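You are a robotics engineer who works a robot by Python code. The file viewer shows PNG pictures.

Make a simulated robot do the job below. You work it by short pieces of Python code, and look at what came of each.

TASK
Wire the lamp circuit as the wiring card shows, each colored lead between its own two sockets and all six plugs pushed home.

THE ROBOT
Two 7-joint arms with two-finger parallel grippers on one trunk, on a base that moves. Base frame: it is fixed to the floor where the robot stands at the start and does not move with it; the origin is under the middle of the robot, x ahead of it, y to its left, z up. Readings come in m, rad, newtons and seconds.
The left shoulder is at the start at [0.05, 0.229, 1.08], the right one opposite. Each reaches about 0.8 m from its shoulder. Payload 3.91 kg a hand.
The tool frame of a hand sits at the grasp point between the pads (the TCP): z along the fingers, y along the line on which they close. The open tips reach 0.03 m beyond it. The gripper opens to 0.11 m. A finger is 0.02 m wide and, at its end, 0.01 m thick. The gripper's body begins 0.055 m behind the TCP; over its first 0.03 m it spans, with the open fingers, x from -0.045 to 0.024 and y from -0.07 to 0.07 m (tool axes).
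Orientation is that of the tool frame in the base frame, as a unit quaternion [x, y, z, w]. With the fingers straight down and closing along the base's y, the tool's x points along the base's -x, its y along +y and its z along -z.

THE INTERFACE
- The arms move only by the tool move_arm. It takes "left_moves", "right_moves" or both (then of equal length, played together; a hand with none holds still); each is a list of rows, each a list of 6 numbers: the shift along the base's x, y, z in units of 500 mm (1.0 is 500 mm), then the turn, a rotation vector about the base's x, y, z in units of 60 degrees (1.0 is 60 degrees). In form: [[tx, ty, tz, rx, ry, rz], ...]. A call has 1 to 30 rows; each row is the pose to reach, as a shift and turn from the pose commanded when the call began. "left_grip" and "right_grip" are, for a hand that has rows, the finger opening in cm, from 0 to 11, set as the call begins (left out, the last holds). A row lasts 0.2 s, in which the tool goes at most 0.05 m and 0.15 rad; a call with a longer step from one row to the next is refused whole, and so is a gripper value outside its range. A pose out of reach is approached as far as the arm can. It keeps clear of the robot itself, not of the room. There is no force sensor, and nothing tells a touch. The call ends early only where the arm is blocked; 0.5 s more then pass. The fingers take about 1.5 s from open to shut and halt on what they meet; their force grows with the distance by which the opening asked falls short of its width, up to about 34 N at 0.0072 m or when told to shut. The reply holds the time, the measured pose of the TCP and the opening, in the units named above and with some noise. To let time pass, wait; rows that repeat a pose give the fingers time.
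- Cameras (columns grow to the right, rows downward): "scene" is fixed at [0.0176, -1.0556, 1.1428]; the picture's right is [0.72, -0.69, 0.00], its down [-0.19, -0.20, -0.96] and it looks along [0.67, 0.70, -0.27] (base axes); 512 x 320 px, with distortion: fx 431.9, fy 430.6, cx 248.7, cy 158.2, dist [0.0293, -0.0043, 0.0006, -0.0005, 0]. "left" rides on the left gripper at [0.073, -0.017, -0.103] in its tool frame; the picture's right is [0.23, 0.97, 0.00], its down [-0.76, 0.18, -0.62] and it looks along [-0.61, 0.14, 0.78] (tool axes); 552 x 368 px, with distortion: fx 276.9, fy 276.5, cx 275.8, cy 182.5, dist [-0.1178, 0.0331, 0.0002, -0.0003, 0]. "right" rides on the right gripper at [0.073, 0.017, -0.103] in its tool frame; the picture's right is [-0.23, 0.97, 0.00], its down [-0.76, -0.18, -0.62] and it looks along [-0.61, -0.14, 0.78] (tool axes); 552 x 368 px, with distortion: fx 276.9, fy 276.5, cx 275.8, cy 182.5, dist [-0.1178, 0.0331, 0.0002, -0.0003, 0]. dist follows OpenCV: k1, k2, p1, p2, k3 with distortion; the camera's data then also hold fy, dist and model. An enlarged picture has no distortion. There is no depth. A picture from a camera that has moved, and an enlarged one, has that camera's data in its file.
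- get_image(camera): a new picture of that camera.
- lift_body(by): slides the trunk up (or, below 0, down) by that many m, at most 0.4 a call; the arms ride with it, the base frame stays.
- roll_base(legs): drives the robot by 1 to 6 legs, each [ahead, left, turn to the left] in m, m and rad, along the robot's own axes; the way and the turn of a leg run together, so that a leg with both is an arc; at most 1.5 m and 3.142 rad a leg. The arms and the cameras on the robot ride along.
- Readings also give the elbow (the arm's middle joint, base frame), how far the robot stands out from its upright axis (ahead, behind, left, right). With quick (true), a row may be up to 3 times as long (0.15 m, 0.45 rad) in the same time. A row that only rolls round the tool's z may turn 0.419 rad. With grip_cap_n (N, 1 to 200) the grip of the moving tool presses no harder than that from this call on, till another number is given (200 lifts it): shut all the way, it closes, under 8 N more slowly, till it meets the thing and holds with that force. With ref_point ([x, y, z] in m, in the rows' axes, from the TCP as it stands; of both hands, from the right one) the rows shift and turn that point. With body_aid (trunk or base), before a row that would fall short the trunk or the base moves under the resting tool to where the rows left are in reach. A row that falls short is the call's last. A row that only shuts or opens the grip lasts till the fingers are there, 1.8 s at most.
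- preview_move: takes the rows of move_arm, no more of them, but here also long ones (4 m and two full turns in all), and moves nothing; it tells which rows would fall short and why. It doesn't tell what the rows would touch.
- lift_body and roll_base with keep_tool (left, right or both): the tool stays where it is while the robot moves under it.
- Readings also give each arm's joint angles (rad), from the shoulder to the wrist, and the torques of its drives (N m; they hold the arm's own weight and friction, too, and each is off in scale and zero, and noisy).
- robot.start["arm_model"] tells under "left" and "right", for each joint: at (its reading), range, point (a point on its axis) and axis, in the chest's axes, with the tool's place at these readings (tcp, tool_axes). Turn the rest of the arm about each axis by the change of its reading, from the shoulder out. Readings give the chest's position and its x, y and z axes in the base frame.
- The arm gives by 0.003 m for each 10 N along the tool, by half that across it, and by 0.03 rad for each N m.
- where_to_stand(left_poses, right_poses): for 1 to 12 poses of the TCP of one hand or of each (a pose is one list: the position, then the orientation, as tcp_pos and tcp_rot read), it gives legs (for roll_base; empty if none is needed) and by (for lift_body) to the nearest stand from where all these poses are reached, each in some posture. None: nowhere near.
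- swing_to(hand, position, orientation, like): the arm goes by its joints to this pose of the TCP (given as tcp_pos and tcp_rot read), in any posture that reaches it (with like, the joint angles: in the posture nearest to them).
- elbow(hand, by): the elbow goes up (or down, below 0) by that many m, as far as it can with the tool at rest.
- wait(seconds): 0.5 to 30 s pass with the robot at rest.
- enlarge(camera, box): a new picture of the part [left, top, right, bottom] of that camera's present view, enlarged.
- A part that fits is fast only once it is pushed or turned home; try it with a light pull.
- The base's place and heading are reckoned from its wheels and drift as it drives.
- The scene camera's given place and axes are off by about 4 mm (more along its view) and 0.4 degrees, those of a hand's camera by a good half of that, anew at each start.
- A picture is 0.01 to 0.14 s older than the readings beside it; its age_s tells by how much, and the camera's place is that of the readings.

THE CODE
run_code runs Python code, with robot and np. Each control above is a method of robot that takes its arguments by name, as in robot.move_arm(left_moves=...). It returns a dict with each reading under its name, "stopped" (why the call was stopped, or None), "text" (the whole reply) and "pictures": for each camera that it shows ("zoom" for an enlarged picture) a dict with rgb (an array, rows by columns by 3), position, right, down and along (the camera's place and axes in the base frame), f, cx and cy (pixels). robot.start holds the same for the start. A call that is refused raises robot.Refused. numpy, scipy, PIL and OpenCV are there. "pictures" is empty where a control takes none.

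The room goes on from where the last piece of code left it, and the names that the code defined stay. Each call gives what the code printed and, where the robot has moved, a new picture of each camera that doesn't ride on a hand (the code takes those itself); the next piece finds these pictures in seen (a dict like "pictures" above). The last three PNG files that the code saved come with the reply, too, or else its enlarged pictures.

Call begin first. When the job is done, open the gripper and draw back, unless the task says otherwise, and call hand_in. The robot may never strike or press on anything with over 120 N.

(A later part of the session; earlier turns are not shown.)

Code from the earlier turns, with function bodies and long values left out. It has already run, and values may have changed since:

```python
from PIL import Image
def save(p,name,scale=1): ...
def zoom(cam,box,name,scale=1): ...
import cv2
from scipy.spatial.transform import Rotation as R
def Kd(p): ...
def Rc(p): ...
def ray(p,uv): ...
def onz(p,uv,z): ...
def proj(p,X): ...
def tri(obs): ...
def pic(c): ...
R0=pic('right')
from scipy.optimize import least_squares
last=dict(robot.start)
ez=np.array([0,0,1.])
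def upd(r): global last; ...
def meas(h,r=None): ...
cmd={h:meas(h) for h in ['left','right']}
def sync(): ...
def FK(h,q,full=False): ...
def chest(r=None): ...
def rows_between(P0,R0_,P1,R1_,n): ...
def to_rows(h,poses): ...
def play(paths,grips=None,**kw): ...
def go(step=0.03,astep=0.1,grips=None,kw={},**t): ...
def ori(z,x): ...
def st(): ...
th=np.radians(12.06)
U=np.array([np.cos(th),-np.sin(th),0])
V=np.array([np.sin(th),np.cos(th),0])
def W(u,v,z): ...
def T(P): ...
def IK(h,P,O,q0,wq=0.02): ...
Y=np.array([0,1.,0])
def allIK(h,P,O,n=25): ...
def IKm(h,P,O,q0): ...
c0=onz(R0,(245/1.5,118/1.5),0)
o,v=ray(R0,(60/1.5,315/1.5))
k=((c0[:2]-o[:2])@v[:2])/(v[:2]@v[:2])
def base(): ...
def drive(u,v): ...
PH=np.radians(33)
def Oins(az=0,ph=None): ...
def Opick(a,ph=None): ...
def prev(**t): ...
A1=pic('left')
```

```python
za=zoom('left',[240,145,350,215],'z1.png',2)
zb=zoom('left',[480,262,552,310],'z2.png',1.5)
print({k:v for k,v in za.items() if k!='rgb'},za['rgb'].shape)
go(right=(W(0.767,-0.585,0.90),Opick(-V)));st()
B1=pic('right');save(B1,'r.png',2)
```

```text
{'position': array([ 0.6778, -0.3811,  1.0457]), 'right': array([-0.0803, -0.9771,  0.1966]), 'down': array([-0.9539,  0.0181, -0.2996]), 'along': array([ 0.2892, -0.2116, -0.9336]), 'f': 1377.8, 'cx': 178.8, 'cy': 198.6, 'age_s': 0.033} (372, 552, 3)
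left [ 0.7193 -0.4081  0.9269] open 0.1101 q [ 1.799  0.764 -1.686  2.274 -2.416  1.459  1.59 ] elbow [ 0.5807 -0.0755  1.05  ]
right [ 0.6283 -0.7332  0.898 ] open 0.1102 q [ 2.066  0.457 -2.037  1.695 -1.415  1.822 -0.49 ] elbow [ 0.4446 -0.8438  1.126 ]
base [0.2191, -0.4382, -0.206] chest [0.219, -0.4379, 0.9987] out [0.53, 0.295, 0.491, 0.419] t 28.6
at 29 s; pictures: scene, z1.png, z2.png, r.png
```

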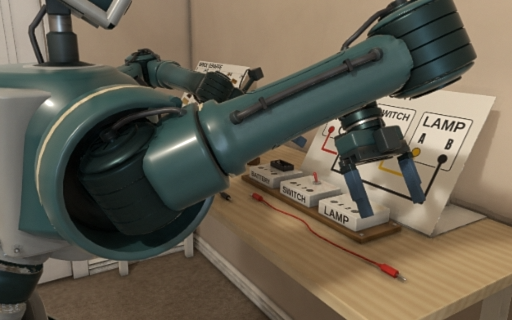

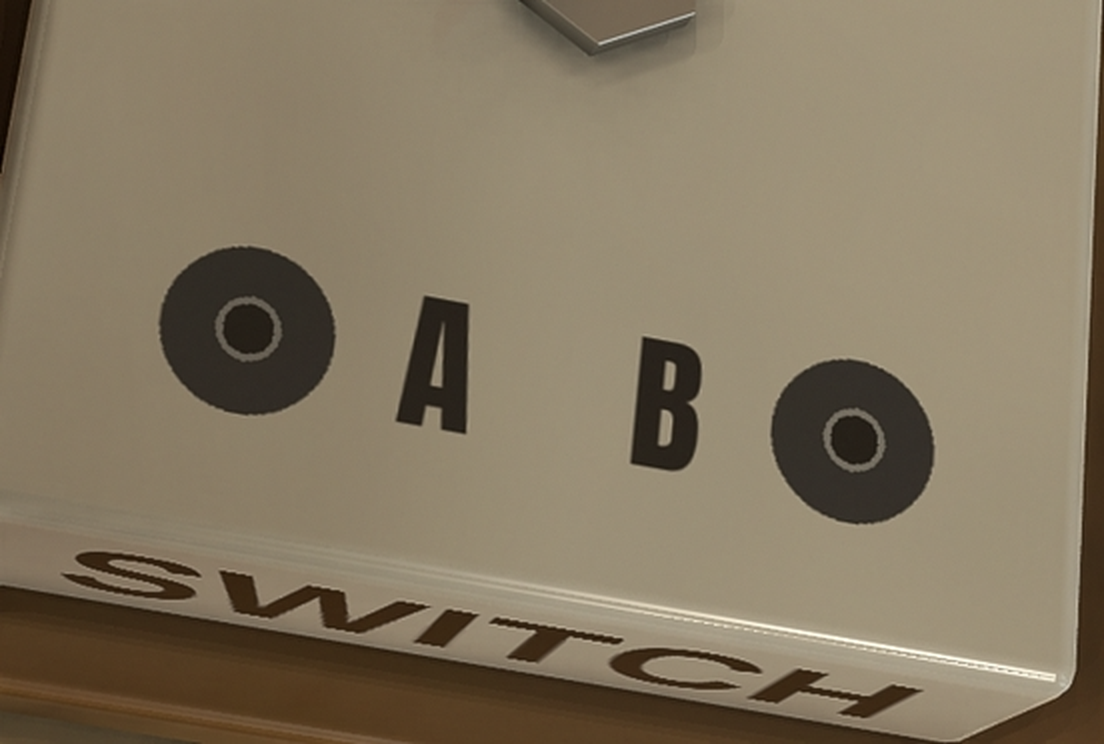

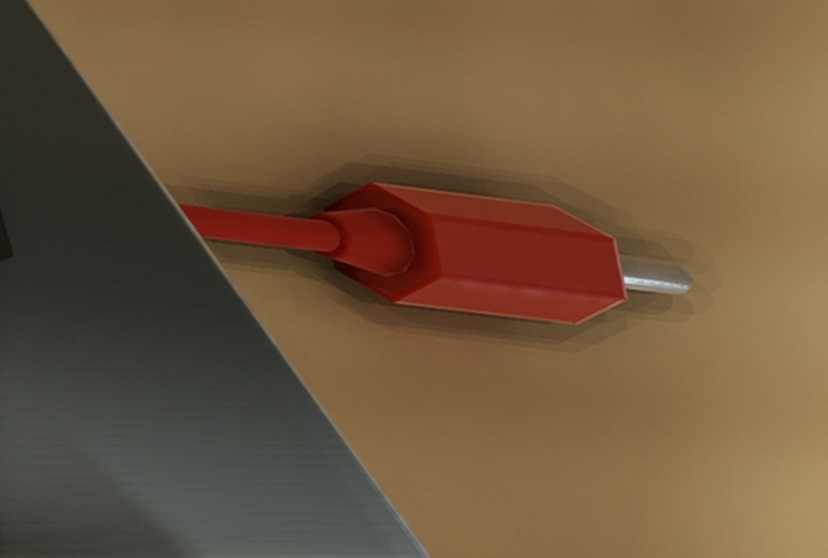

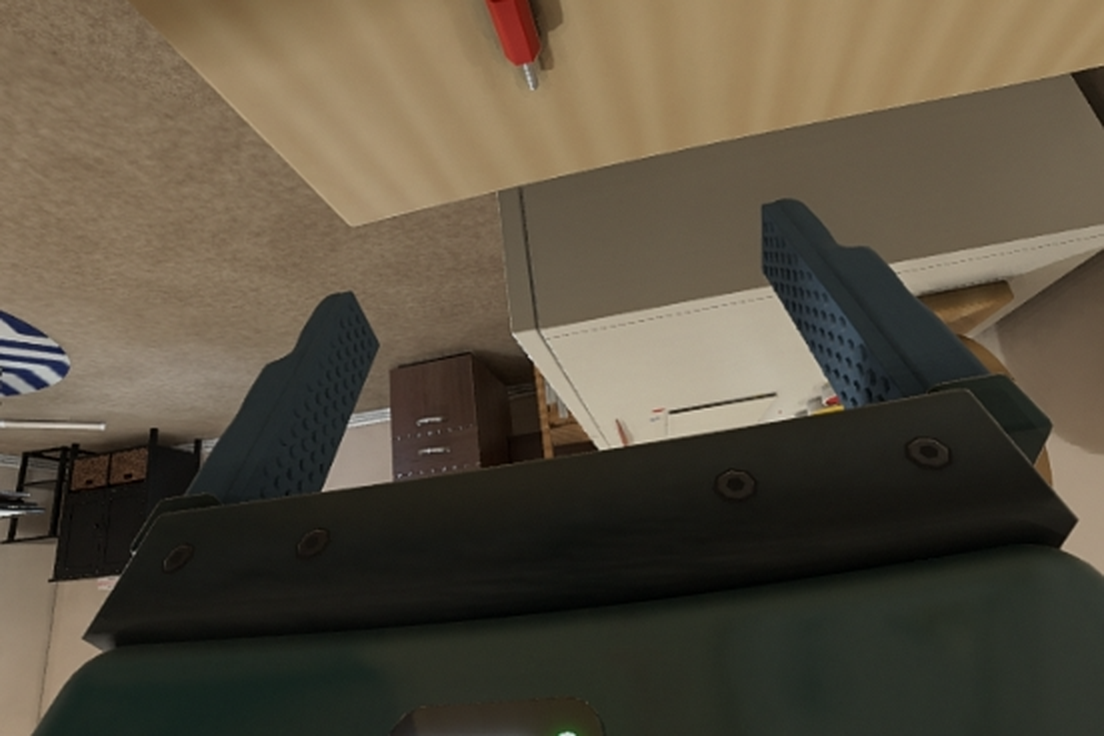

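```python
SOCK={'B+':W(0.848,-0.103,0.805),'B-':W(0.848,-0.165,0.805),'SA':W(0.848,-0.249,0.805),'SB':W(0.848,-0.311,0.805),'LA':W(0.848,-0.394,0.805),'LB':W(0.848,-0.455,0.805)}
def zoom_at(cam,X,p=None,w=92):
    p=p or pic(cam); uv=proj(p,X); H,Wd=p['rgb'].shape[:2]; hh=w*H/Wd
    if not(5<uv[0]<Wd-5 and 5<uv[1]<H-5): return None
    l=np.clip(uv[0]-w/2,0,Wd-w);t=np.clip(uv[1]-hh/2,0,H-hh)
    r=robot.enlarge(camera=cam,box=[int(l),int(t),int(l+w),int(t+hh)])
    z=r['pictures']['zoom']; z['cam']=cam
    z['tcp']=meas(cam,r) if cam!='scene' and cam+'_tcp_pos' in r else (meas(cam) if cam!='scene' else None)
    return z
def find_sock(z,X):
    g=cv2.GaussianBlur(cv2.cvtColor(z['rgb'],cv2.COLOR_RGB2GRAY),(0,0),1.0)
    uv=proj(z,X); d=np.linalg.norm(X-z['position']); rp=z['f']*0.008/d
    y0,y1,x0,x1=[int(max(0,a)) for a in (uv[1]-1.8*rp,uv[1]+1.8*rp,uv[0]-1.8*rp,uv[0]+1.8*rp)]
    sub=g[y0:y1,x0:x1]
    if sub.size<100: return None
    thr=(np.percentile(sub,8)+np.percentile(sub,75))/2
    cs,_=cv2.findContours((g<thr).astype(np.uint8),cv2.RETR_LIST,cv2.CHAIN_APPROX_NONE); best=None
    for c in cs:
        if len(c)<40: continue
        (cx,cy),(a,b),ang=cv2.fitEllipse(c); A=cv2.contourArea(c)
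        if abs(max(a,b)/2/rp-1)>0.25 or abs(A/(np.pi*a*b/4)-1)>0.015 or np.hypot(cx-uv[0],cy-uv[1])>1.6*rp: continue
        pts=np.array([onz(z,q,X[2]) for q in c[::4,0].astype(float)])[:,:2]
        s=np.linalg.lstsq(np.c_[2*pts,np.ones(len(pts))],(pts**2).sum(1),rcond=None)[0]
        rr=np.linalg.norm(pts-s[:2],axis=1)
        if rr.std()>0.00025: continue
        best=(proj(z,np.r_[s[:2],X[2]]),rr.mean(),np.r_[s[:2],X[2]])
    return best
OBS=[]
def survey(cam,names=None,verbose=True):
    p=pic(cam); out={}
    for n in names or SOCK:
        z=zoom_at(cam,SOCK[n],p)
        if z is None: continue
        f=find_sock(z,SOCK[n])
        if f is None: continue
        zz={k:v for k,v in z.items() if k!='rgb'}
        OBS.append((cam,n,zz,f[0])); out[n]=f[2]
        if verbose: print(cam,n,T(f[2]),round(f[1],4))
    return out
print(robot.enlarge(camera='left',box=[240,145,350,215]).keys())
survey('left')
for u,v,z,az,phd in [(0.79,-0.17,0.93,0,33),(0.82,-0.2,0.88,0,33),(0.78,-0.33,0.88,0,33),(0.80,-0.25,0.91,-25,50)]:
    go(left=(W(u,v,z),Oins(az,np.radians(phd)))); robot.wait(seconds=0.5); print('--'); survey('left')
save(pic('left'),'l.png',1.5)
```

```text
dict_keys(['stopped', 'text', '4.98 times; it has an f, cx and cy of its own', 'pictures'])
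--
--
--
--
at 36 s; pictures: scene, l.png
```

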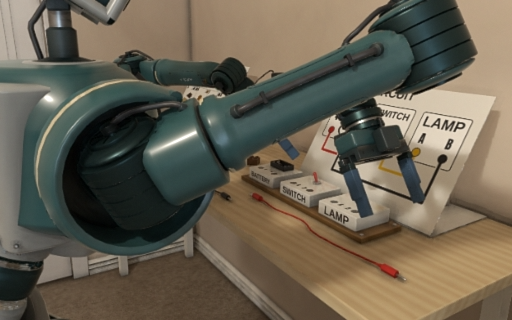

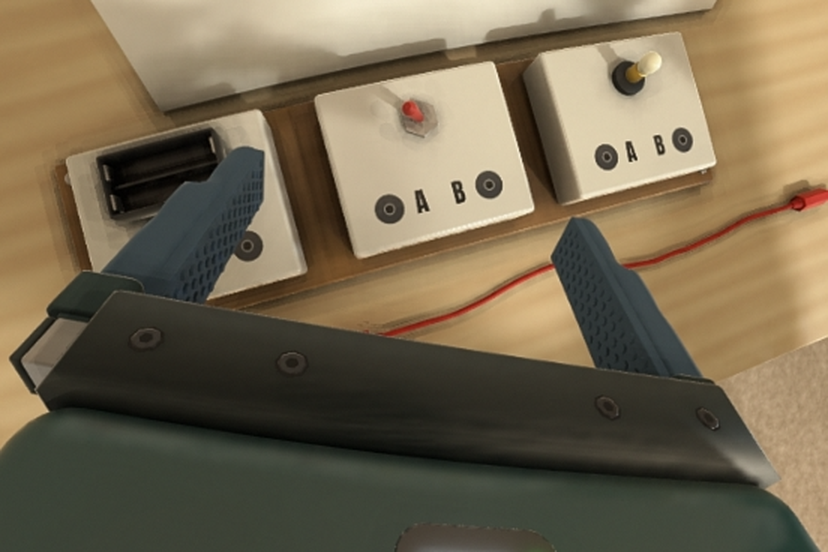

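```python
A2=pic('left')
for n,a,b in [('B-',(356,320),(247,246)),('SA',(529,351),(389,208)),('SB',(651,373),(489,185)),('LB',(890,417),(682,139))]:
    X_,e=tri([(A1,(a[0]/2-.25,a[1]/2-.25)),(A2,(b[0]/1.5-.17,b[1]/1.5-.17))]); print(n,T(X_),e)
```

```text
B- [ 0.8327 -0.177   0.8004] [0.0006 0.0006]
SA [ 0.8339 -0.2583  0.7993] [0.0006 0.0006]
SB [ 0.8326 -0.3179  0.8043] [0.0004 0.0004]
LB [ 0.8342 -0.4589  0.8034] [0.0006 0.0006]
at 36 s; pictures: none, as the robot has not moved
```

```python
for n,v in zip(['B+','B-','SA','SB','LA','LB'],[-0.118,-0.177,-0.258,-0.318,-0.399,-0.459]): SOCK[n]=W(0.833,v,0.802)
survey('left')
for u,v,z,az,phd in [(0.78,-0.17,0.93,0,33),(0.81,-0.16,0.88,0,33),(0.77,-0.34,0.88,0,33),(0.79,-0.29,0.96,0,33),(0.80,-0.25,0.90,20,55),(0.82,-0.27,0.90,0,75)]:
    go(left=(W(u,v,z),Oins(az,np.radians(phd)))); upd(robot.wait(seconds=0.5)); print('--'); survey('left')
save(pic('left'),'l.png',1.5); st()
```

```text
left SA [ 0.8328 -0.2588  0.802 ] 0.0083
left SB [ 0.8331 -0.3194  0.802 ] 0.0083
left LA [ 0.8335 -0.4004  0.802 ] 0.0083
--
left B+ [ 0.8308 -0.1182  0.802 ] 0.0083
left B- [ 0.831  -0.1783  0.802 ] 0.0083
left SA [ 0.8315 -0.2586  0.802 ] 0.0083
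--
left B+ [ 0.8308 -0.118   0.802 ] 0.0083
left B- [ 0.831  -0.1785  0.802 ] 0.0084
--
left SB [ 0.8339 -0.3185  0.802 ] 0.0084
left LA [ 0.8342 -0.3995  0.802 ] 0.0084
--
left SA [ 0.8335 -0.2569  0.802 ] 0.0083
left SB [ 0.8339 -0.3173  0.802 ] 0.0083
left LA [ 0.8343 -0.3978  0.802 ] 0.0083
--
left B- [ 0.8339 -0.1775  0.802 ] 0.0083
left SA [ 0.8342 -0.2583  0.802 ] 0.0084
left SB [ 0.8346 -0.3187  0.802 ] 0.0083
--
left SA [ 0.8317 -0.2573  0.802 ] 0.0083
left SB [ 0.832  -0.3177  0.802 ] 0.0083
left [ 0.7473 -0.4347  0.8971] open 0.1101 q [ 1.632  0.538 -1.412  1.669 -1.733  1.642  1.11 ] elbow [ 0.6165 -0.141   1.0217]
right [ 0.6275 -0.7304  0.898 ] open 0.1102 q [ 2.058  0.456 -2.04   1.698 -1.421  1.813 -0.482] elbow [ 0.4489 -0.8419  1.1298]
base [0.2191, -0.4382, -0.206] chest [0.2197, -0.4375, 1.0042] out [0.583, 0.295, 0.435, 0.419] t 47.2
at 47 s; pictures: scene, l.png
```

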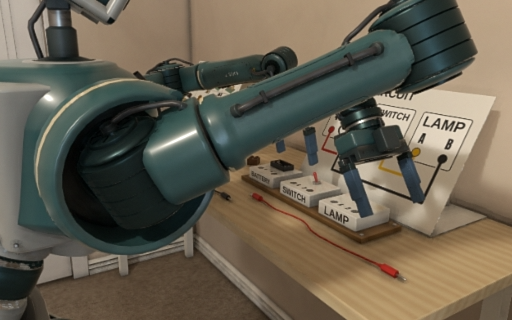

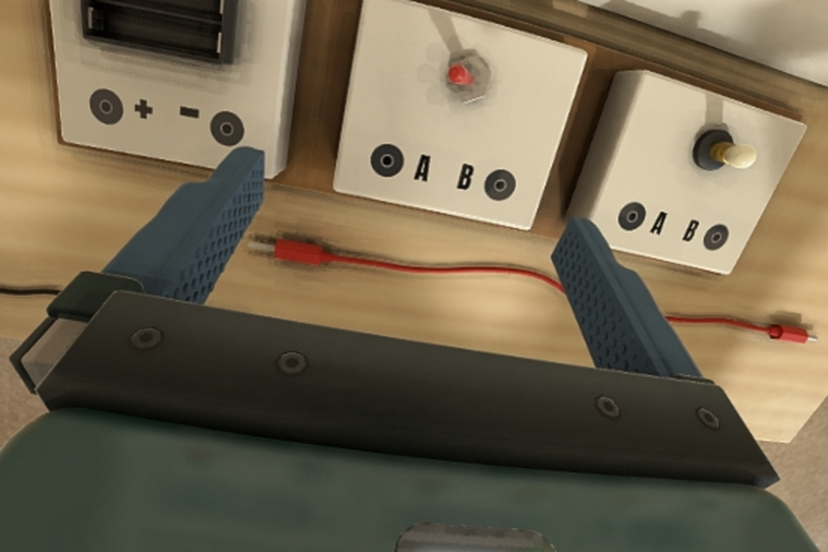

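```python
for i in range(6):
    upd(robot.wait(seconds=0.7)); o=survey('left',['SA'],False)
    print(last['clock'],T(o['SA']),meas('left')[0],meas('left')[1].as_quat(),meas('right')[0],last['chest position'],OBS[-1][3],OBS[-1][2]['position'])
CAL={'left':np.zeros(6),'right':np.zeros(6)}
def fix(p,cam,c=None):
    c=CAL[cam] if c is None else c
    M=Rc(p); q=dict(p); q['position']=np.array(p['position'])+M@c[:3]; M2=M@R.from_rotvec(c[3:]).as_matrix()
    q['right'],q['down'],q['along']=M2.T; return q
def bundle(obs,cams):
    names=sorted(set(o[1] for o in obs))
    def f(x):
        S={n:x[3*i:3*i+3] for i,n in enumerate(names)}; k=3*len(names); res=[]
        C={c:x[k+6*i:k+6*i+6] for i,c in enumerate(cams)}
        for cam,n,z,uv in obs:
            q=fix(z,cam,C[cam]); d=np.linalg.norm(S[n]-q['position'])
            res+=list((proj(q,S[n])-uv)/z['f']*d/0.0005)
        for c in cams: res+=list(C[c][:3]/0.002)+list(C[c][3:]/0.004)
        return np.array(res)
    x0=np.r_[np.concatenate([SOCK[n] for n in names]),np.zeros(6*len(cams))]
    s=least_squares(f,x0,x_scale=0.001); k=3*len(names)
    for i,n in enumerate(names): print(n,T(s.x[3*i:3*i+3]))
    for i,c in enumerate(cams): print(c,s.x[k+6*i:k+6*i+6])
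    print('res mm',(s.fun[:2*len(obs)]*0.5).reshape(-1,2).round(2).tolist())
    return {n:s.x[3*i:3*i+3] for i,n in enumerate(names)},{c:s.x[k+6*i:k+6*i+6] for i,c in enumerate(cams)}
S_,C_=bundle(OBS,['left'])
```

```text
47.9 [ 0.8317 -0.2574  0.802 ] [ 0.7474 -0.4346  0.8972] [ 0.9863 -0.103   0.128   0.013 ] [ 0.6275 -0.7304  0.898 ] [0.2197, -0.4375, 1.0042] [273.133 201.693] [ 0.7924 -0.4262  1.0157]
48.6 [ 0.8317 -0.2574  0.802 ] [ 0.7474 -0.4346  0.8972] [ 0.9863 -0.103   0.128   0.013 ] [ 0.6275 -0.7304  0.898 ] [0.2197, -0.4375, 1.0042] [273.0786 201.6082] [ 0.7924 -0.4262  1.0157]
49.3 [ 0.8317 -0.2573  0.802 ] [ 0.7473 -0.4346  0.8972] [ 0.9863 -0.103   0.128   0.013 ] [ 0.6275 -0.7304  0.898 ] [0.2197, -0.4375, 1.0042] [272.7279 201.4459] [ 0.7924 -0.4262  1.0157]
50.0 [ 0.8317 -0.2573  0.802 ] [ 0.7473 -0.4346  0.8972] [ 0.9863 -0.103   0.128   0.013 ] [ 0.6275 -0.7304  0.898 ] [0.2197, -0.4375, 1.0042] [272.6783 201.4175] [ 0.7924 -0.4262  1.0157]
50.7 [ 0.8317 -0.2573  0.802 ] [ 0.7473 -0.4346  0.8972] [ 0.9863 -0.103   0.128   0.013 ] [ 0.6275 -0.7304  0.898 ] [0.2197, -0.4375, 1.0042] [272.8311 201.5441] [ 0.7924 -0.4262  1.0157]
51.4 [ 0.8317 -0.2573  0.802 ] [ 0.7473 -0.4346  0.8972] [ 0.9863 -0.103   0.128   0.013 ] [ 0.6275 -0.7304  0.898 ] [0.2197, -0.4375, 1.0042] [272.8874 201.5138] [ 0.7924 -0.4262  1.0157]
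B+ [ 0.8328 -0.116   0.7936]
B- [ 0.8313 -0.1768  0.8005]
LA [ 0.834  -0.3971  0.8019]
SA [ 0.8312 -0.2558  0.8052]
SB [ 0.8324 -0.3161  0.8035]
left [-0.0019 -0.0003  0.0013 -0.0031  0.0014 -0.0067]
res mm [[-0.49, 1.06], [-0.23, 0.62], [-0.5, 0.29], [-0.07, 0.01], [-0.05, -0.66], [0.57, -1.25], [0.07, -0.01], [-0.25, -0.43], [-0.81, -0.74], [-0.28, -0.47], [-0.35, 0.11], [0.44, 0.32], [0.93, 0.27], [-0.1, 0.98], [-1.23, 0.56], [-0.68, 0.62], [0.21, -0.11], [1.31, -0.77], [0.2, -0.1], [0.21, -0.1], [0.25, -0.07], [0.26, -0.07], [0.24, -0.09], [0.24, -0.08]]
at 51 s; pictures: scene, 153_zoom.png, 156_zoom.png, 159_zoom.png
```

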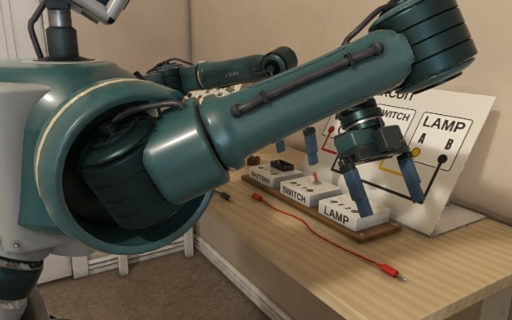

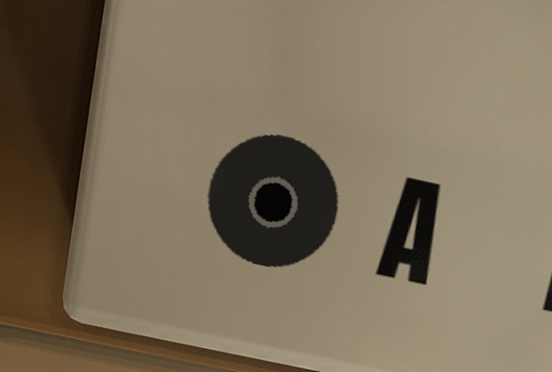

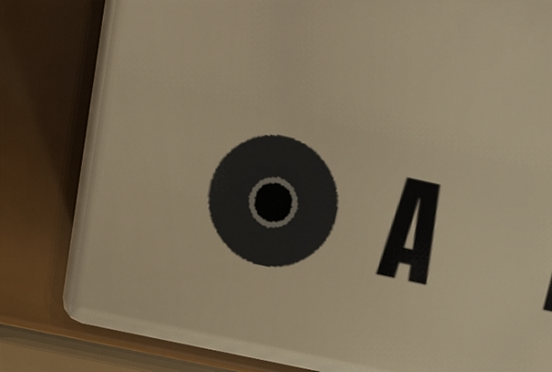

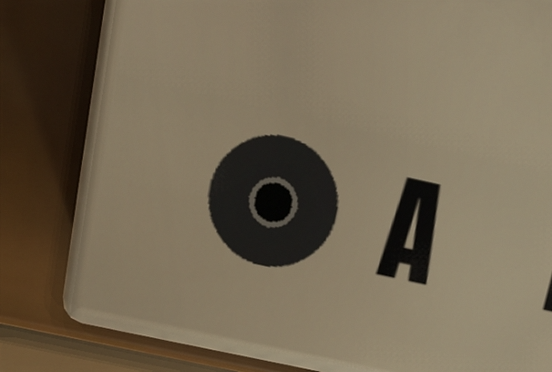

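```python
for n,v in zip(['B+','B-','SA','SB','LA','LB'],[-0.118,-0.178,-0.258,-0.318,-0.398,-0.458]): SOCK[n]=W(0.833,v,0.8035)
pL=pic('left'); Xn=onz(pL,(295/1.5,250/1.5),0.77); print(T(Xn))
zn=zoom_at('left',Xn,pL);save(zn,'z1.png',2)
Xf=onz(pL,(793/1.5,333/1.5),0.77); print(T(Xf))
zf=zoom_at('left',Xf,pL);save(zf,'z2.png',2)
zr=zoom_at('right',Xf+W(0,-0.01,0));save(zr,'z3.png',2)
```

```text
[ 0.7607 -0.2125  0.77  ]
[ 0.7691 -0.6065  0.77  ]
at 51 s; pictures: z1.png, z2.png, z3.png
```

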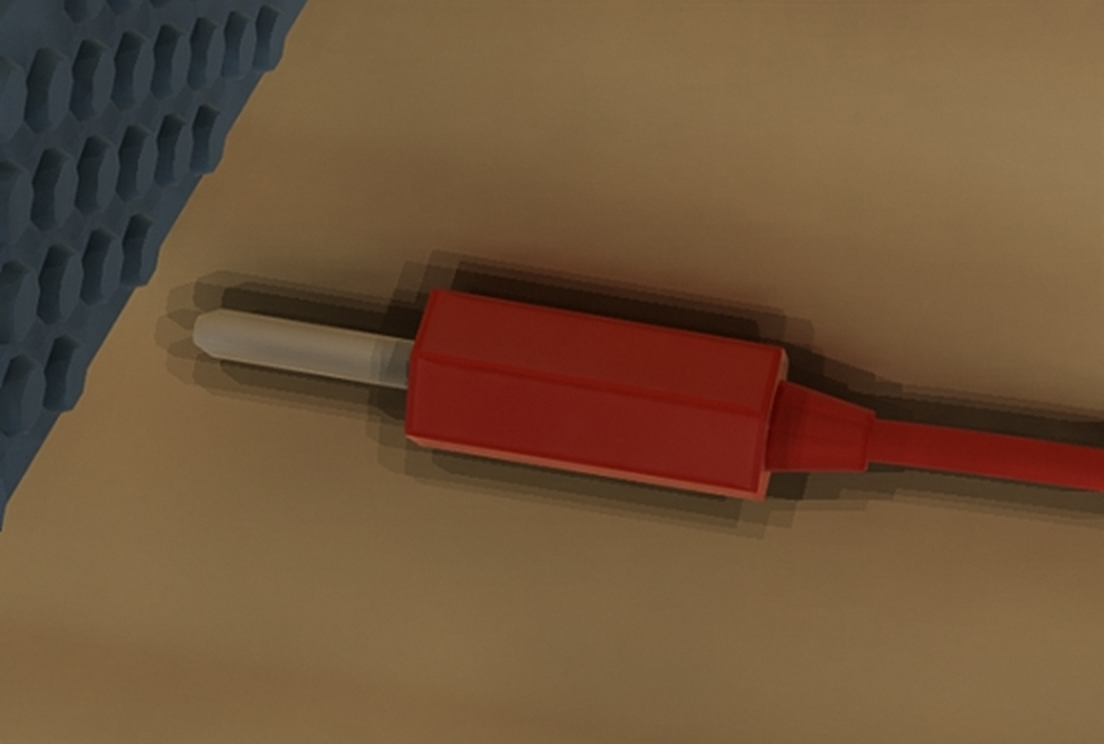

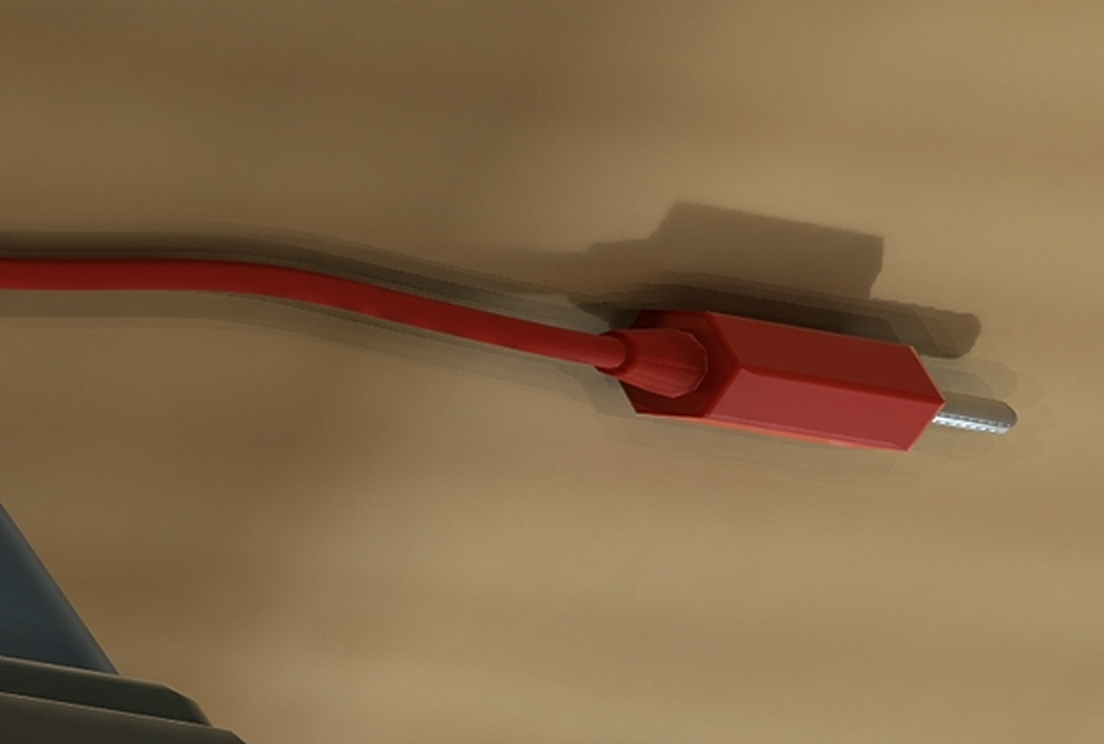

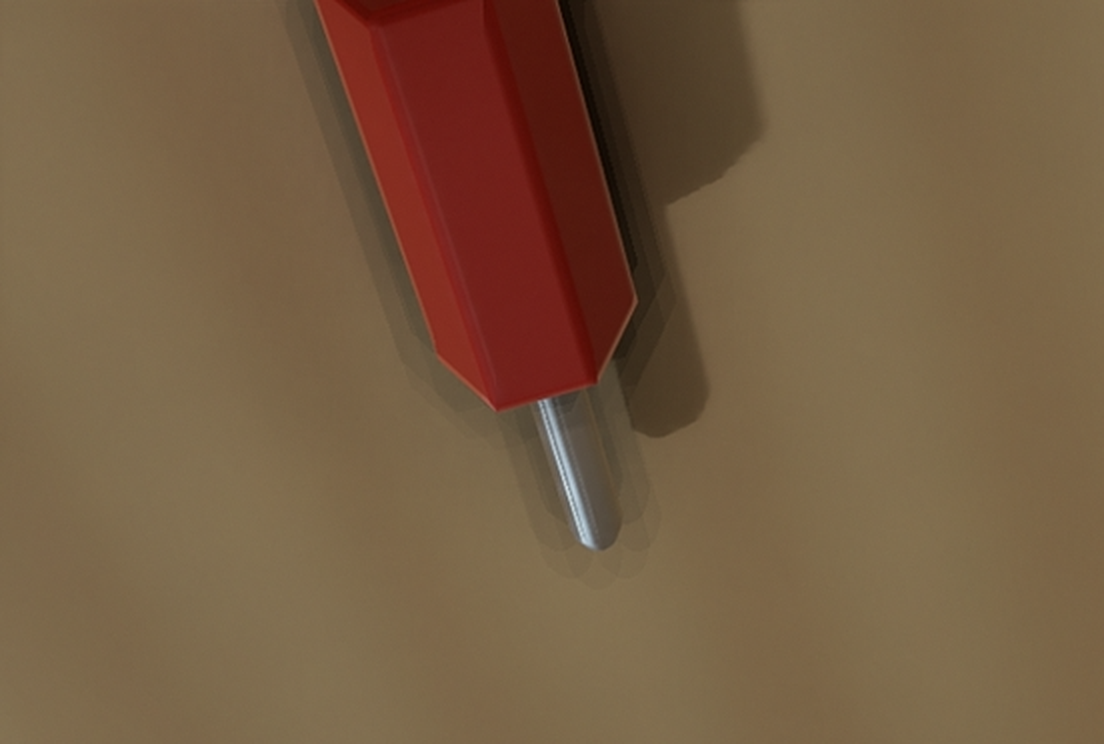

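```python
h2=lambda a,b:(a/2-.25,b/2-.25)
for n,a,b in [('top front corner far',(943,402),(596,383)),('top front near',(907,449),(497,410)),('side front far',(913,348),(636,301)),('top back near',(708,417),(371,25)),('tip',(1016,418),(600,546))]:
    X_,e=tri([(zf,h2(*a)),(zr,h2(*b))]);print(n,T(X_),e)
zc=0.7705
for n,a,z in [('tip',(194,329),zc),('front far',(432,291),zc),('back far',(784,349),zc),('top front far',(414,353),zc+.0065),('top back far',(768,412),zc+.0065),('top front near',(407,436),zc+.0065),('top back near',(760,493),zc+.0065),('boot end',(872,441),zc),('pin edge1',(300,322),zc),('pin edge2',(293,369),zc)]:
    print(n,T(onz(zn,h2(*a),z)))
print('table corner',T(tri([(B1,h2(353,226)),(pL,(789/1.5,442/1.5))])[0]))
```

```text
top front corner far [ 0.7706 -0.6182  0.7743] [0.0003 0.0003]
top front near [ 0.7638 -0.6188  0.7738] [0.0001 0.0001]
side front far [ 0.7742 -0.6177  0.7688] [0.0001 0.0001]
top back near [ 0.7635 -0.591   0.7745] [0. 0.]
tip [ 0.7678 -0.6368  0.7686] [0.0002 0.0002]
tip [ 0.7591 -0.1832  0.7705]
front far [ 0.7661 -0.2011  0.7705]
back far [ 0.7668 -0.2288  0.7705]
top front far [ 0.7633 -0.2015  0.777 ]
top back far [ 0.7639 -0.2289  0.777 ]
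top front near [ 0.7562 -0.2016  0.777 ]
top back near [ 0.7569 -0.2292  0.777 ]
boot end [ 0.7603 -0.2368  0.7705]
pin edge1 [ 0.7614 -0.1912  0.7705]
pin edge2 [ 0.7573 -0.191   0.7705]
table corner [ 0.6469 -0.7072  0.7593]
at 51 s; pictures: none, as the robot has not moved
```

```python
q0=np.array([1.8,0.4,-1.9,1.9,-2.4,1.3,1.8])
for ch in [0.96,0.92]:
  for xx in [0.50,0.55]:
    for az in [0,10]:
      for y in [0.0,0.08,0.15]:
        a=np.radians(az);p_=np.radians(20);d=np.array([np.cos(a),np.sin(a),0])
        q,e,m=IKm('left',np.array([xx,y,0.83-ch]),ori(d*np.cos(p_)-ez*np.sin(p_),ez).as_matrix(),q0)
        print(ch,xx,az,y,q.round(2),round(e,4),round(m,2),FK('left',q,True)[2][3].round(2))
  for xx,y in [(0.40,0.26),(0.46,0.2),(0.58,0.2)]:
    q,e,m=IKm('left',np.array([xx,y,0.795-ch]),ori(-ez*np.cos(p_)+Y*np.sin(p_),-Y).as_matrix(),np.array([2,.5,-2,1.7,-1.4,1.7,-.5]))
    print('pick',ch,xx,y,q.round(2),round(e,4),round(m,2))
```

```text
0.96 0.5 0 0.0 [ 1.98  0.09 -2.16  2.01 -2.58  1.48  2.23] 0.0 0.29 [0.34 0.24 0.11]
0.96 0.5 0 0.08 [ 1.96  0.39 -2.2   2.18 -2.75  1.46  2.15] 0.0001 0.11 [0.33 0.33 0.1 ]
0.96 0.5 0 0.15 [ 2.11  0.55 -2.41  2.28 -2.86  1.32  2.22] 0.0003 0.01 [0.29 0.38 0.13]
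0.96 0.5 10 0.0 [ 1.98 -0.   -2.15  1.92 -2.42  1.6   2.28] 0.0 0.4 [0.34 0.21 0.11]
0.96 0.5 10 0.08 [ 2.04  0.22 -2.26  2.12 -2.53  1.55  2.32] 0.0001 0.31 [0.33 0.28 0.13]
0.96 0.5 10 0.15 [ 1.96  0.54 -2.23  2.24 -2.74  1.54  2.15] 0.0001 0.12 [0.31 0.37 0.09]
0.96 0.55 0 0.0 [ 1.92  0.13 -2.15  1.85 -2.62  1.36  2.12] 0.0 0.24 [0.34 0.25 0.1 ]
0.96 0.55 0 0.08 [ 1.9   0.41 -2.15  2.01 -2.77  1.33  2.04] 0.0001 0.09 [0.33 0.34 0.08]
0.96 0.55 0 0.15 [ 2.01  0.59 -2.31  2.1  -2.86  1.2   2.08] 0.0003 0.01 [0.3  0.39 0.1 ]
0.96 0.55 10 0.0 [ 1.91  0.04 -2.13  1.76 -2.49  1.5   2.15] 0.0 0.37 [0.35 0.22 0.09]
0.96 0.55 10 0.08 [ 1.95  0.27 -2.2   1.95 -2.6   1.46  2.17] 0.0 0.26 [0.34 0.3  0.1 ]
0.96 0.55 10 0.15 [ 1.89  0.55 -2.16  2.06 -2.76  1.42  2.04] 0.0001 0.1 [0.31 0.38 0.08]
pick 0.96 0.4 0.26 [ 2.04  0.83 -2.09  2.05 -1.51  1.6  -0.44] 0.0 0.4
pick 0.96 0.46 0.2 [ 1.99  0.55 -2.08  1.75 -1.42  1.56 -0.48] 0.0 0.45
pick 0.96 0.58 0.2 [ 1.85  0.32 -2.05  1.12 -1.42  1.57 -0.85] 0.0 0.43
0.92 0.5 0 0.0 [ 2.07  0.13 -2.11  2.03 -2.49  1.45  2.17] 0.0 0.37 [0.33 0.25 0.14]
0.92 0.5 0 0.08 [ 2.04  0.43 -2.13  2.21 -2.65  1.43  2.07] 0.0001 0.21 [0.31 0.34 0.12]
0.92 0.5 0 0.15 [ 1.93  0.76 -2.05  2.31 -2.79  1.37  1.86] 0.0001 0.07 [0.27 0.43 0.07]
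0.92 0.5 10 0.0 [ 2.07  0.03 -2.09  1.94 -2.34  1.58  2.22] 0.0 0.43 [0.33 0.22 0.14]
0.92 0.5 10 0.08 [ 2.12  0.27 -2.19  2.14 -2.46  1.53  2.23] 0.0001 0.38 [0.32 0.29 0.15]
0.92 0.5 10 0.15 [ 2.05  0.58 -2.17  2.26 -2.64  1.52  2.07] 0.0001 0.22 [0.29 0.38 0.11]
0.92 0.55 0 0.0 [ 2.01  0.16 -2.1   1.87 -2.54  1.34  2.06] 0.0 0.33 [0.33 0.26 0.12]
0.92 0.55 0 0.08 [ 1.98  0.44 -2.1   2.03 -2.67  1.31  1.98] 0.0001 0.19 [0.32 0.35 0.11]
0.92 0.55 0 0.15 [ 1.91  0.72 -2.04  2.12 -2.78  1.24  1.82] 0.0001 0.08 [0.28 0.42 0.07]
0.92 0.55 10 0.0 [ 1.99  0.06 -2.08  1.77 -2.42  1.49  2.09] 0.0 0.44 [0.34 0.23 0.12]
0.92 0.55 10 0.08 [ 2.02  0.31 -2.14  1.97 -2.53  1.45  2.09] 0.0 0.34 [0.33 0.31 0.12]
0.92 0.55 10 0.15 [ 1.97  0.58 -2.11  2.08 -2.67  1.41  1.97] 0.0001 0.19 [0.3  0.38 0.1 ]
pick 0.92 0.4 0.26 [ 2.17  0.81 -2.11  2.03 -1.41  1.64 -0.49] 0.0 0.37
pick 0.92 0.46 0.2 [ 2.1   0.54 -2.1   1.74 -1.33  1.59 -0.53] 0.0 0.42
pick 0.92 0.58 0.2 [ 1.93  0.3  -2.08  1.1  -1.36  1.62 -0.89] 0.0 0.39
at 51 s; pictures: none, as the robot has not moved
```

```python
PH=np.radians(22); ZT=0.7625
r=upd(robot.lift_body(by=-0.07,keep_tool='both')); sync()
def pickpose(C,a,dz=0.0):
    # C: plug body centre; a: pin direction
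    O=Opick(a); zt_=O.as_matrix()[:,2]
    tip=np.array([C[0],C[1],ZT+0.001+0.01*np.sin(PH)+dz])-0.0007*np.array([a[0],a[1],0])
    return tip-0.03*zt_,O
Cn=W(0.760,-0.215,0.7685); an=V; Cf=W(0.7672,-0.6045,0.7685); af=-V
go(left=pickpose(Cn,an,0.09),right=pickpose(Cf,af,0.09),grips={'left':3.0,'right':3.0})
sync()
go(left=pickpose(Cn,an,0.03),right=pickpose(Cf,af,0.03)); st()
pl=pic('left');pr=pic('right');save(pl,'l.png',1.5);save(pr,'r.png',1.5)
zoom('scene',[215,130,425,300],'s.png',2)
```

```text
left [ 0.6947 -0.3813  0.825 ] open 0.0306 q [ 2.054  0.421 -1.983  1.688 -1.314  1.691 -0.435] elbow [ 0.5929 -0.1698  1.0603]
right [ 0.6252 -0.7386  0.8268] open 0.0296 q [ 2.136  0.552 -2.103  1.742 -1.328  1.635 -0.541] elbow [ 0.4222 -0.864   1.0689]
base [0.2191, -0.4382, -0.206] chest [0.2195, -0.4377, 0.9343] out [0.515, 0.295, 0.406, 0.448] t 58.0
at 58 s; pictures: scene, l.png, r.png, s.png
```

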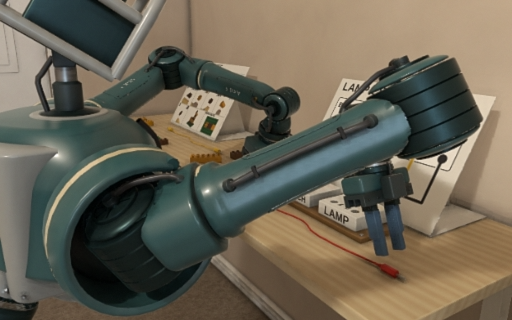

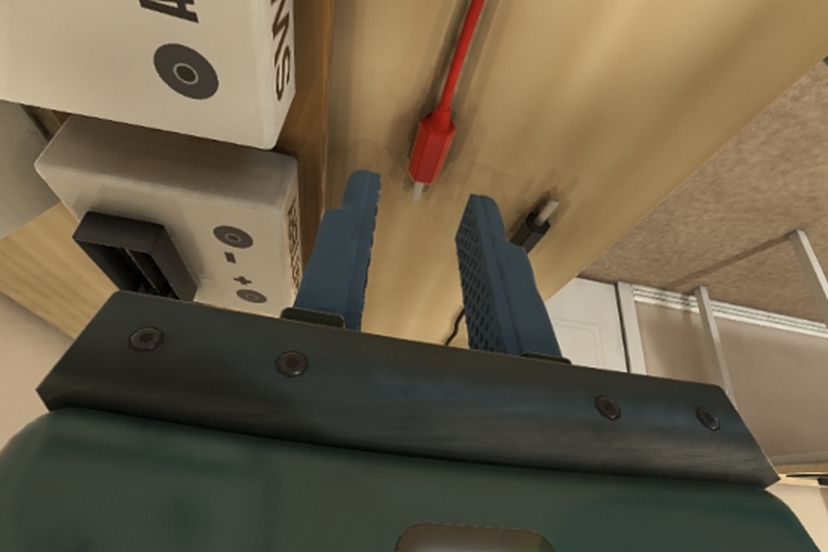

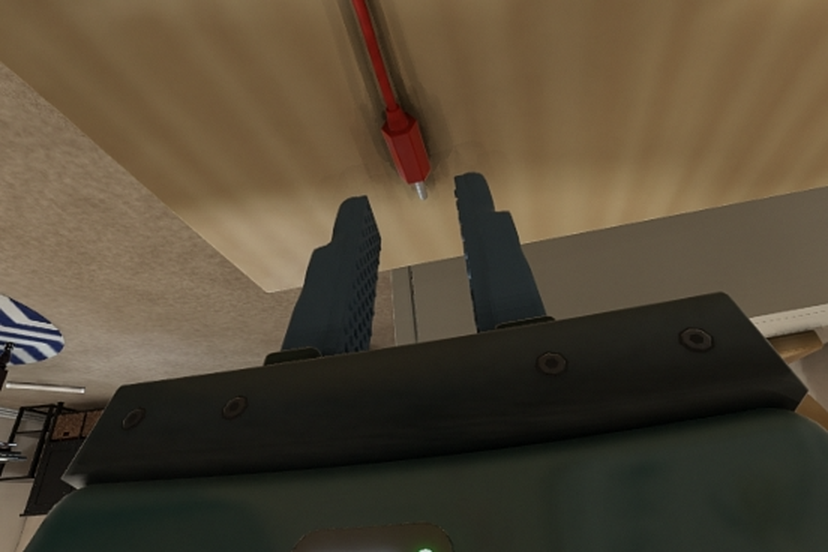

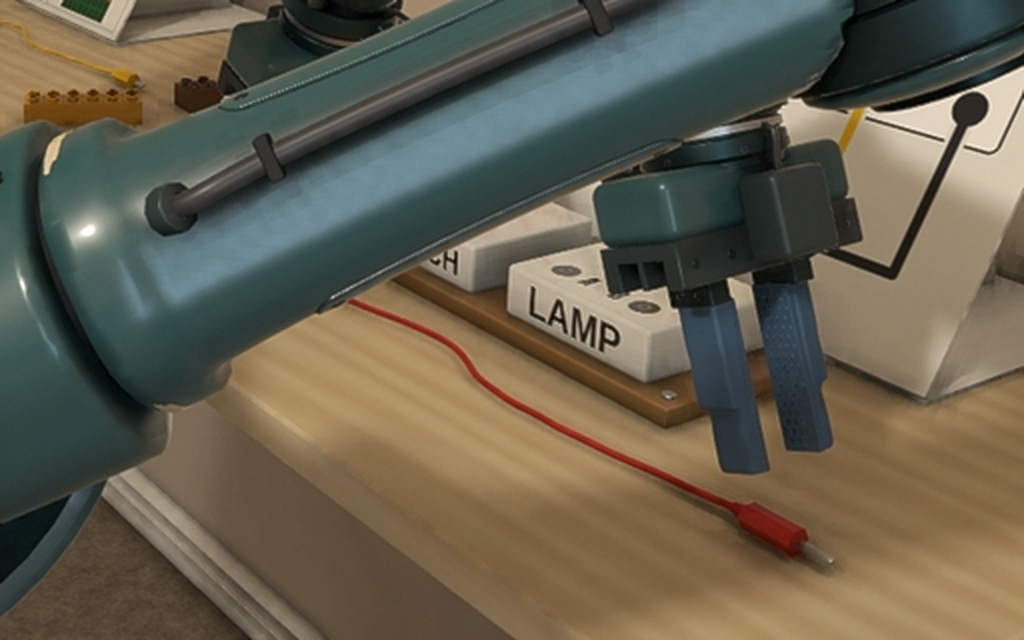

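```python
from PIL import ImageDraw
RH=0.007;LB_=0.028;LP=0.018
def plug_pts(C,a,n):
    # C body centre, a axis to pin, n a direction to one hex corner
    a=np.array(a,float);a/=np.linalg.norm(a);n=n-a*(n@a);n=n/np.linalg.norm(n);b=np.cross(a,n)
    ring=np.array([np.cos(k*np.pi/3)*n+np.sin(k*np.pi/3)*b for k in range(6)])*RH
    return C+a*LB_/2+ring,C-a*LB_/2+ring,C+a*(LB_/2+LP),C-a*(LB_/2+0.008)
def plug_lines(C,a,n):
    F,B,tip,boot=plug_pts(C,a,n); L=[]
    for k in range(6): L+=[(F[k],F[(k+1)%6]),(B[k],B[(k+1)%6]),(F[k],B[k])]
    return L+[(boot,tip)]
def finger_lines(h,op=None,pose=None):
    P,Q=pose or meas(h); op=op or last[h+'_opening']; L=[]
    for s in (1,-1):
        c=[P+Q.apply([x,s*op/2,z]) for x,z in [(0.01,-0.01),(0.01,0.03),(-0.01,0.03),(-0.01,-0.01)]]
        L+=[(c[0],c[1]),(c[1],c[2]),(c[2],c[3])]
    return L
def draw(z,name,groups=(),scale=2,pts=()):
    im=Image.fromarray(z['rgb']).resize((z['rgb'].shape[1]*scale,z['rgb'].shape[0]*scale),Image.LANCZOS); d=ImageDraw.Draw(im)
    for col,L in groups:
        for A,B in L:
            a,b=(proj(z,np.array([A,B]))+.5)*scale-.5; d.line([tuple(a),tuple(b)],fill=col,width=1)
    for col,X_ in pts:
        a=(proj(z,X_)+.5)*scale-.5; d.line([a[0]-6,a[1],a[0]+6,a[1]],fill=col); d.line([a[0],a[1]-6,a[0],a[1]+6],fill=col)
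    im.save(name)
zl=zoom('left',[215,55,353,147],'l.png');zr=zoom('right',[205,55,343,147],'r.png')
draw(zl,'l.png',[('lime',plug_lines(Cn,an,U)),('yellow',finger_lines('left'))])
draw(zr,'r.png',[('lime',plug_lines(Cf,af,U)),('yellow',finger_lines('right'))])
```

```text
at 58 s; pictures: l.png, r.png
```

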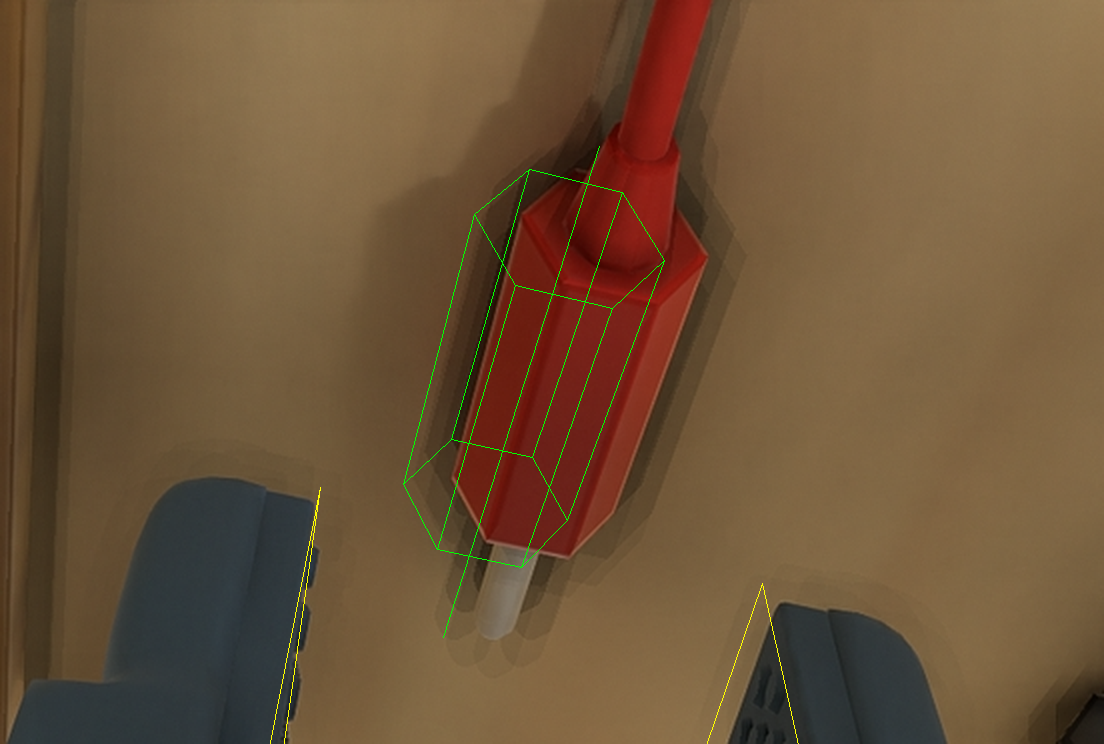

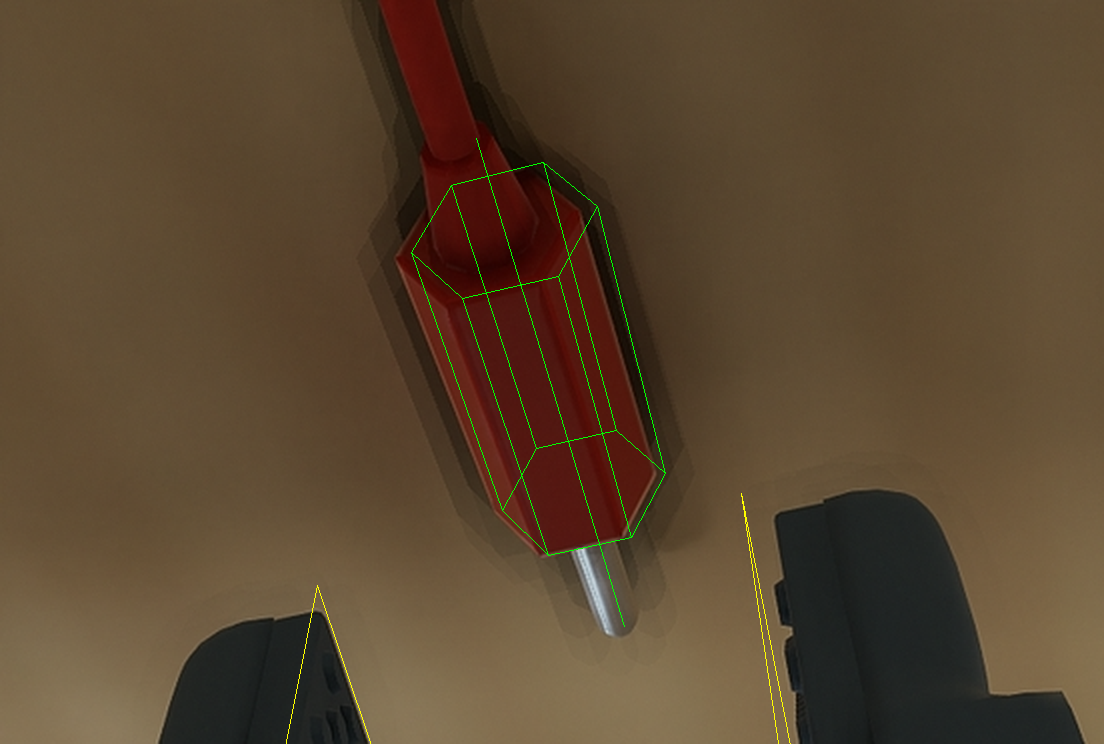

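```python
def fit_flat(z,C0,a0,back,front,zfix=None):
    # corners listed left to right in the picture: side, top, top, side
    yaw0=np.arctan2(a0[1],a0[0])
    def model(x):
        a=np.array([np.cos(x[3]),np.sin(x[3]),0]); n=np.cross(ez,a)
        ring=np.array([np.cos(k*np.pi/3)*n+np.sin(k*np.pi/3)*ez for k in range(4)])*RH
        if n@z['right']>0: ring=ring[::-1]
        return np.r_[x[:3]-a*LB_/2+ring,x[:3]+a*LB_/2+ring]
    pts=list(back)+list(front); idx=[i for i,p in enumerate(pts) if p is not None]
    uv=np.array([h2(*pts[i]) for i in idx])
    def f(x):
        r=(proj(z,model(x)[idx])-uv).ravel()
        return np.r_[r,(x[2]-zfix)*1e4] if zfix else r
    s=least_squares(f,np.r_[C0,yaw0],x_scale=[.001,.001,.001,.01]); x=s.x
    a=np.array([np.cos(x[3]),np.sin(x[3]),0]); print('C',T(x[:3]),'a',T(a),'rms px',np.sqrt(np.mean(s.fun**2)).round(2))
    return x[:3],a
for zf_ in (None,0.7685):
    Cl,al=fit_flat(zl,Cn,an,[(522,215),(563,283),(657,305),(707,257)],[(453,481),(487,542),(570,557),(614,511)],zf_)
    Cr,ar=fit_flat(zr,Cf,af,[(397,259),(448,306),(541,285),(582,212)],[(496,511),(541,554),(624,535),(656,472)],zf_)
# camera lateral offsets from the finger tips (tool y seen - true)
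for h,z,pts in [('left',zl,[(314,501),(780,603)]),('right',zr,[(320,611),(777,515)])]:
    P,Q=meas(h); o=[]
    for uv in pts:
        O_,v=ray(z,h2(*uv)); O_=Q.inv().apply(O_-P); v=Q.inv().apply(v); o.append(O_+v*(0.03-O_[2])/v[2])
    print(h,np.array(o),np.mean(o,0))
```

```text
C [ 0.756  -0.2126  0.7644] a [-0.0218  0.9998  0.    ] rms px 0.39
C [ 0.766  -0.6067  0.7662] a [ 0.0219 -0.9998  0.    ] rms px 0.63
C [ 0.7567 -0.2163  0.7684] a [-0.0236  0.9997  0.    ] rms px 1.79
C [ 0.7663 -0.6046  0.7684] a [ 0.0209 -0.9998  0.    ] rms px 1.14
left [[ 0.009  -0.0155  0.03  ]
 [ 0.0088  0.0169  0.03  ]] [0.0089 0.0007 0.03  ]
right [[ 0.0081 -0.0152  0.03  ]
 [ 0.008   0.0168  0.03  ]] [0.008  0.0008 0.03  ]
at 58 s; pictures: none, as the robot has not moved
```

```python
RH=0.00693
def Jac(h,q):
    P,O=FK(h,q); J=np.zeros((6,7))
    for i in range(7):
        dq=np.array(q,float);dq[i]+=1e-5;p,o=FK(h,dq); J[:3,i]=(p-P)/1e-5; J[3:,i]=R.from_matrix(o@O.T).as_rotvec()/1e-5
    return J
def tq(h): return np.array(last[h+'_joint torques'],float)
def force(h,t0):
    # force of the surroundings on the TCP (table axes), from the torque change
    J=Jac(h,last[h+'_joint angles'])[:3]; w=np.array([1,1,1.5,1.5,3,3,3.])
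    F=np.linalg.lstsq((J.T)*w[:,None],-(tq(h)-t0)*w,rcond=None)[0]
    return T(chest()[1]@F)
YOFF={'left':0.0007,'right':0.0008}
def pickpose2(h,C,a,dz):
    P,O=pickpose(C,a,dz); return P-O.apply([0,YOFF[h],0]),O
Cl=Cl+V*0.0012; Cr=Cr-V*0.0007
sync()
go(left=pickpose2('left',Cl,al,0.008),right=pickpose2('right',Cr,ar,0.008))
go(left=pickpose2('left',Cl,al,0.004),right=pickpose2('right',Cr,ar,0.004))
t0={h:tq(h) for h in cmd}
for dz in [0.003,0.002,0.001,0,-0.001]:
    go(left=pickpose2('left',Cl,al,dz),right=pickpose2('right',Cr,ar,dz))
    print(dz,[(T(meas(h)[0]-cmd[h][0]),force(h,t0[h]).round(1)) for h in cmd])
zl=zoom('left',[215,85,353,177],'l.png');zr=zoom('right',[205,85,343,177],'r.png')
draw(zl,'l.png',[('lime',plug_lines(Cl-ez*0.0012,al,U))])
draw(zr,'r.png',[('lime',plug_lines(Cr-ez*0.0007,ar,U))])
zoom('scene',[350,240,435,293],'s.png',2)
```

```text
0.003 [(array([-0.    ,  0.0022,  0.0007]), array([-0.3, -0.8,  1.1])), (array([ 0.0005, -0.0012, -0.0013]), array([0. , 0.1, 0.6]))]
0.002 [(array([0.001 , 0.0018, 0.0012]), array([ 0. , -0.3,  0.4])), (array([ 0.001 , -0.0009, -0.0023]), array([-0.1, -0.1,  0.5]))]
0.001 [(array([0.0001, 0.0027, 0.0013]), array([ 0.1, -1. ,  0.7])), (array([ 0.0007, -0.0011, -0.0007]), array([ 0.5, -0. ,  0.1]))]
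0 [(array([0.0005, 0.0015, 0.0012]), array([-0.2, -0.8,  0.4])), (array([ 0.0013, -0.0009, -0.0005]), array([ 0.3,  0. , -0.1]))]
-0.001 [(array([-0.0005,  0.0024,  0.0003]), array([ 0. , -0.2, -0.3])), (array([ 0.0008, -0.0015, -0.001 ]), array([-0. ,  0.4,  0.6]))]
at 62 s; pictures: scene, l.png, r.png, s.png
```

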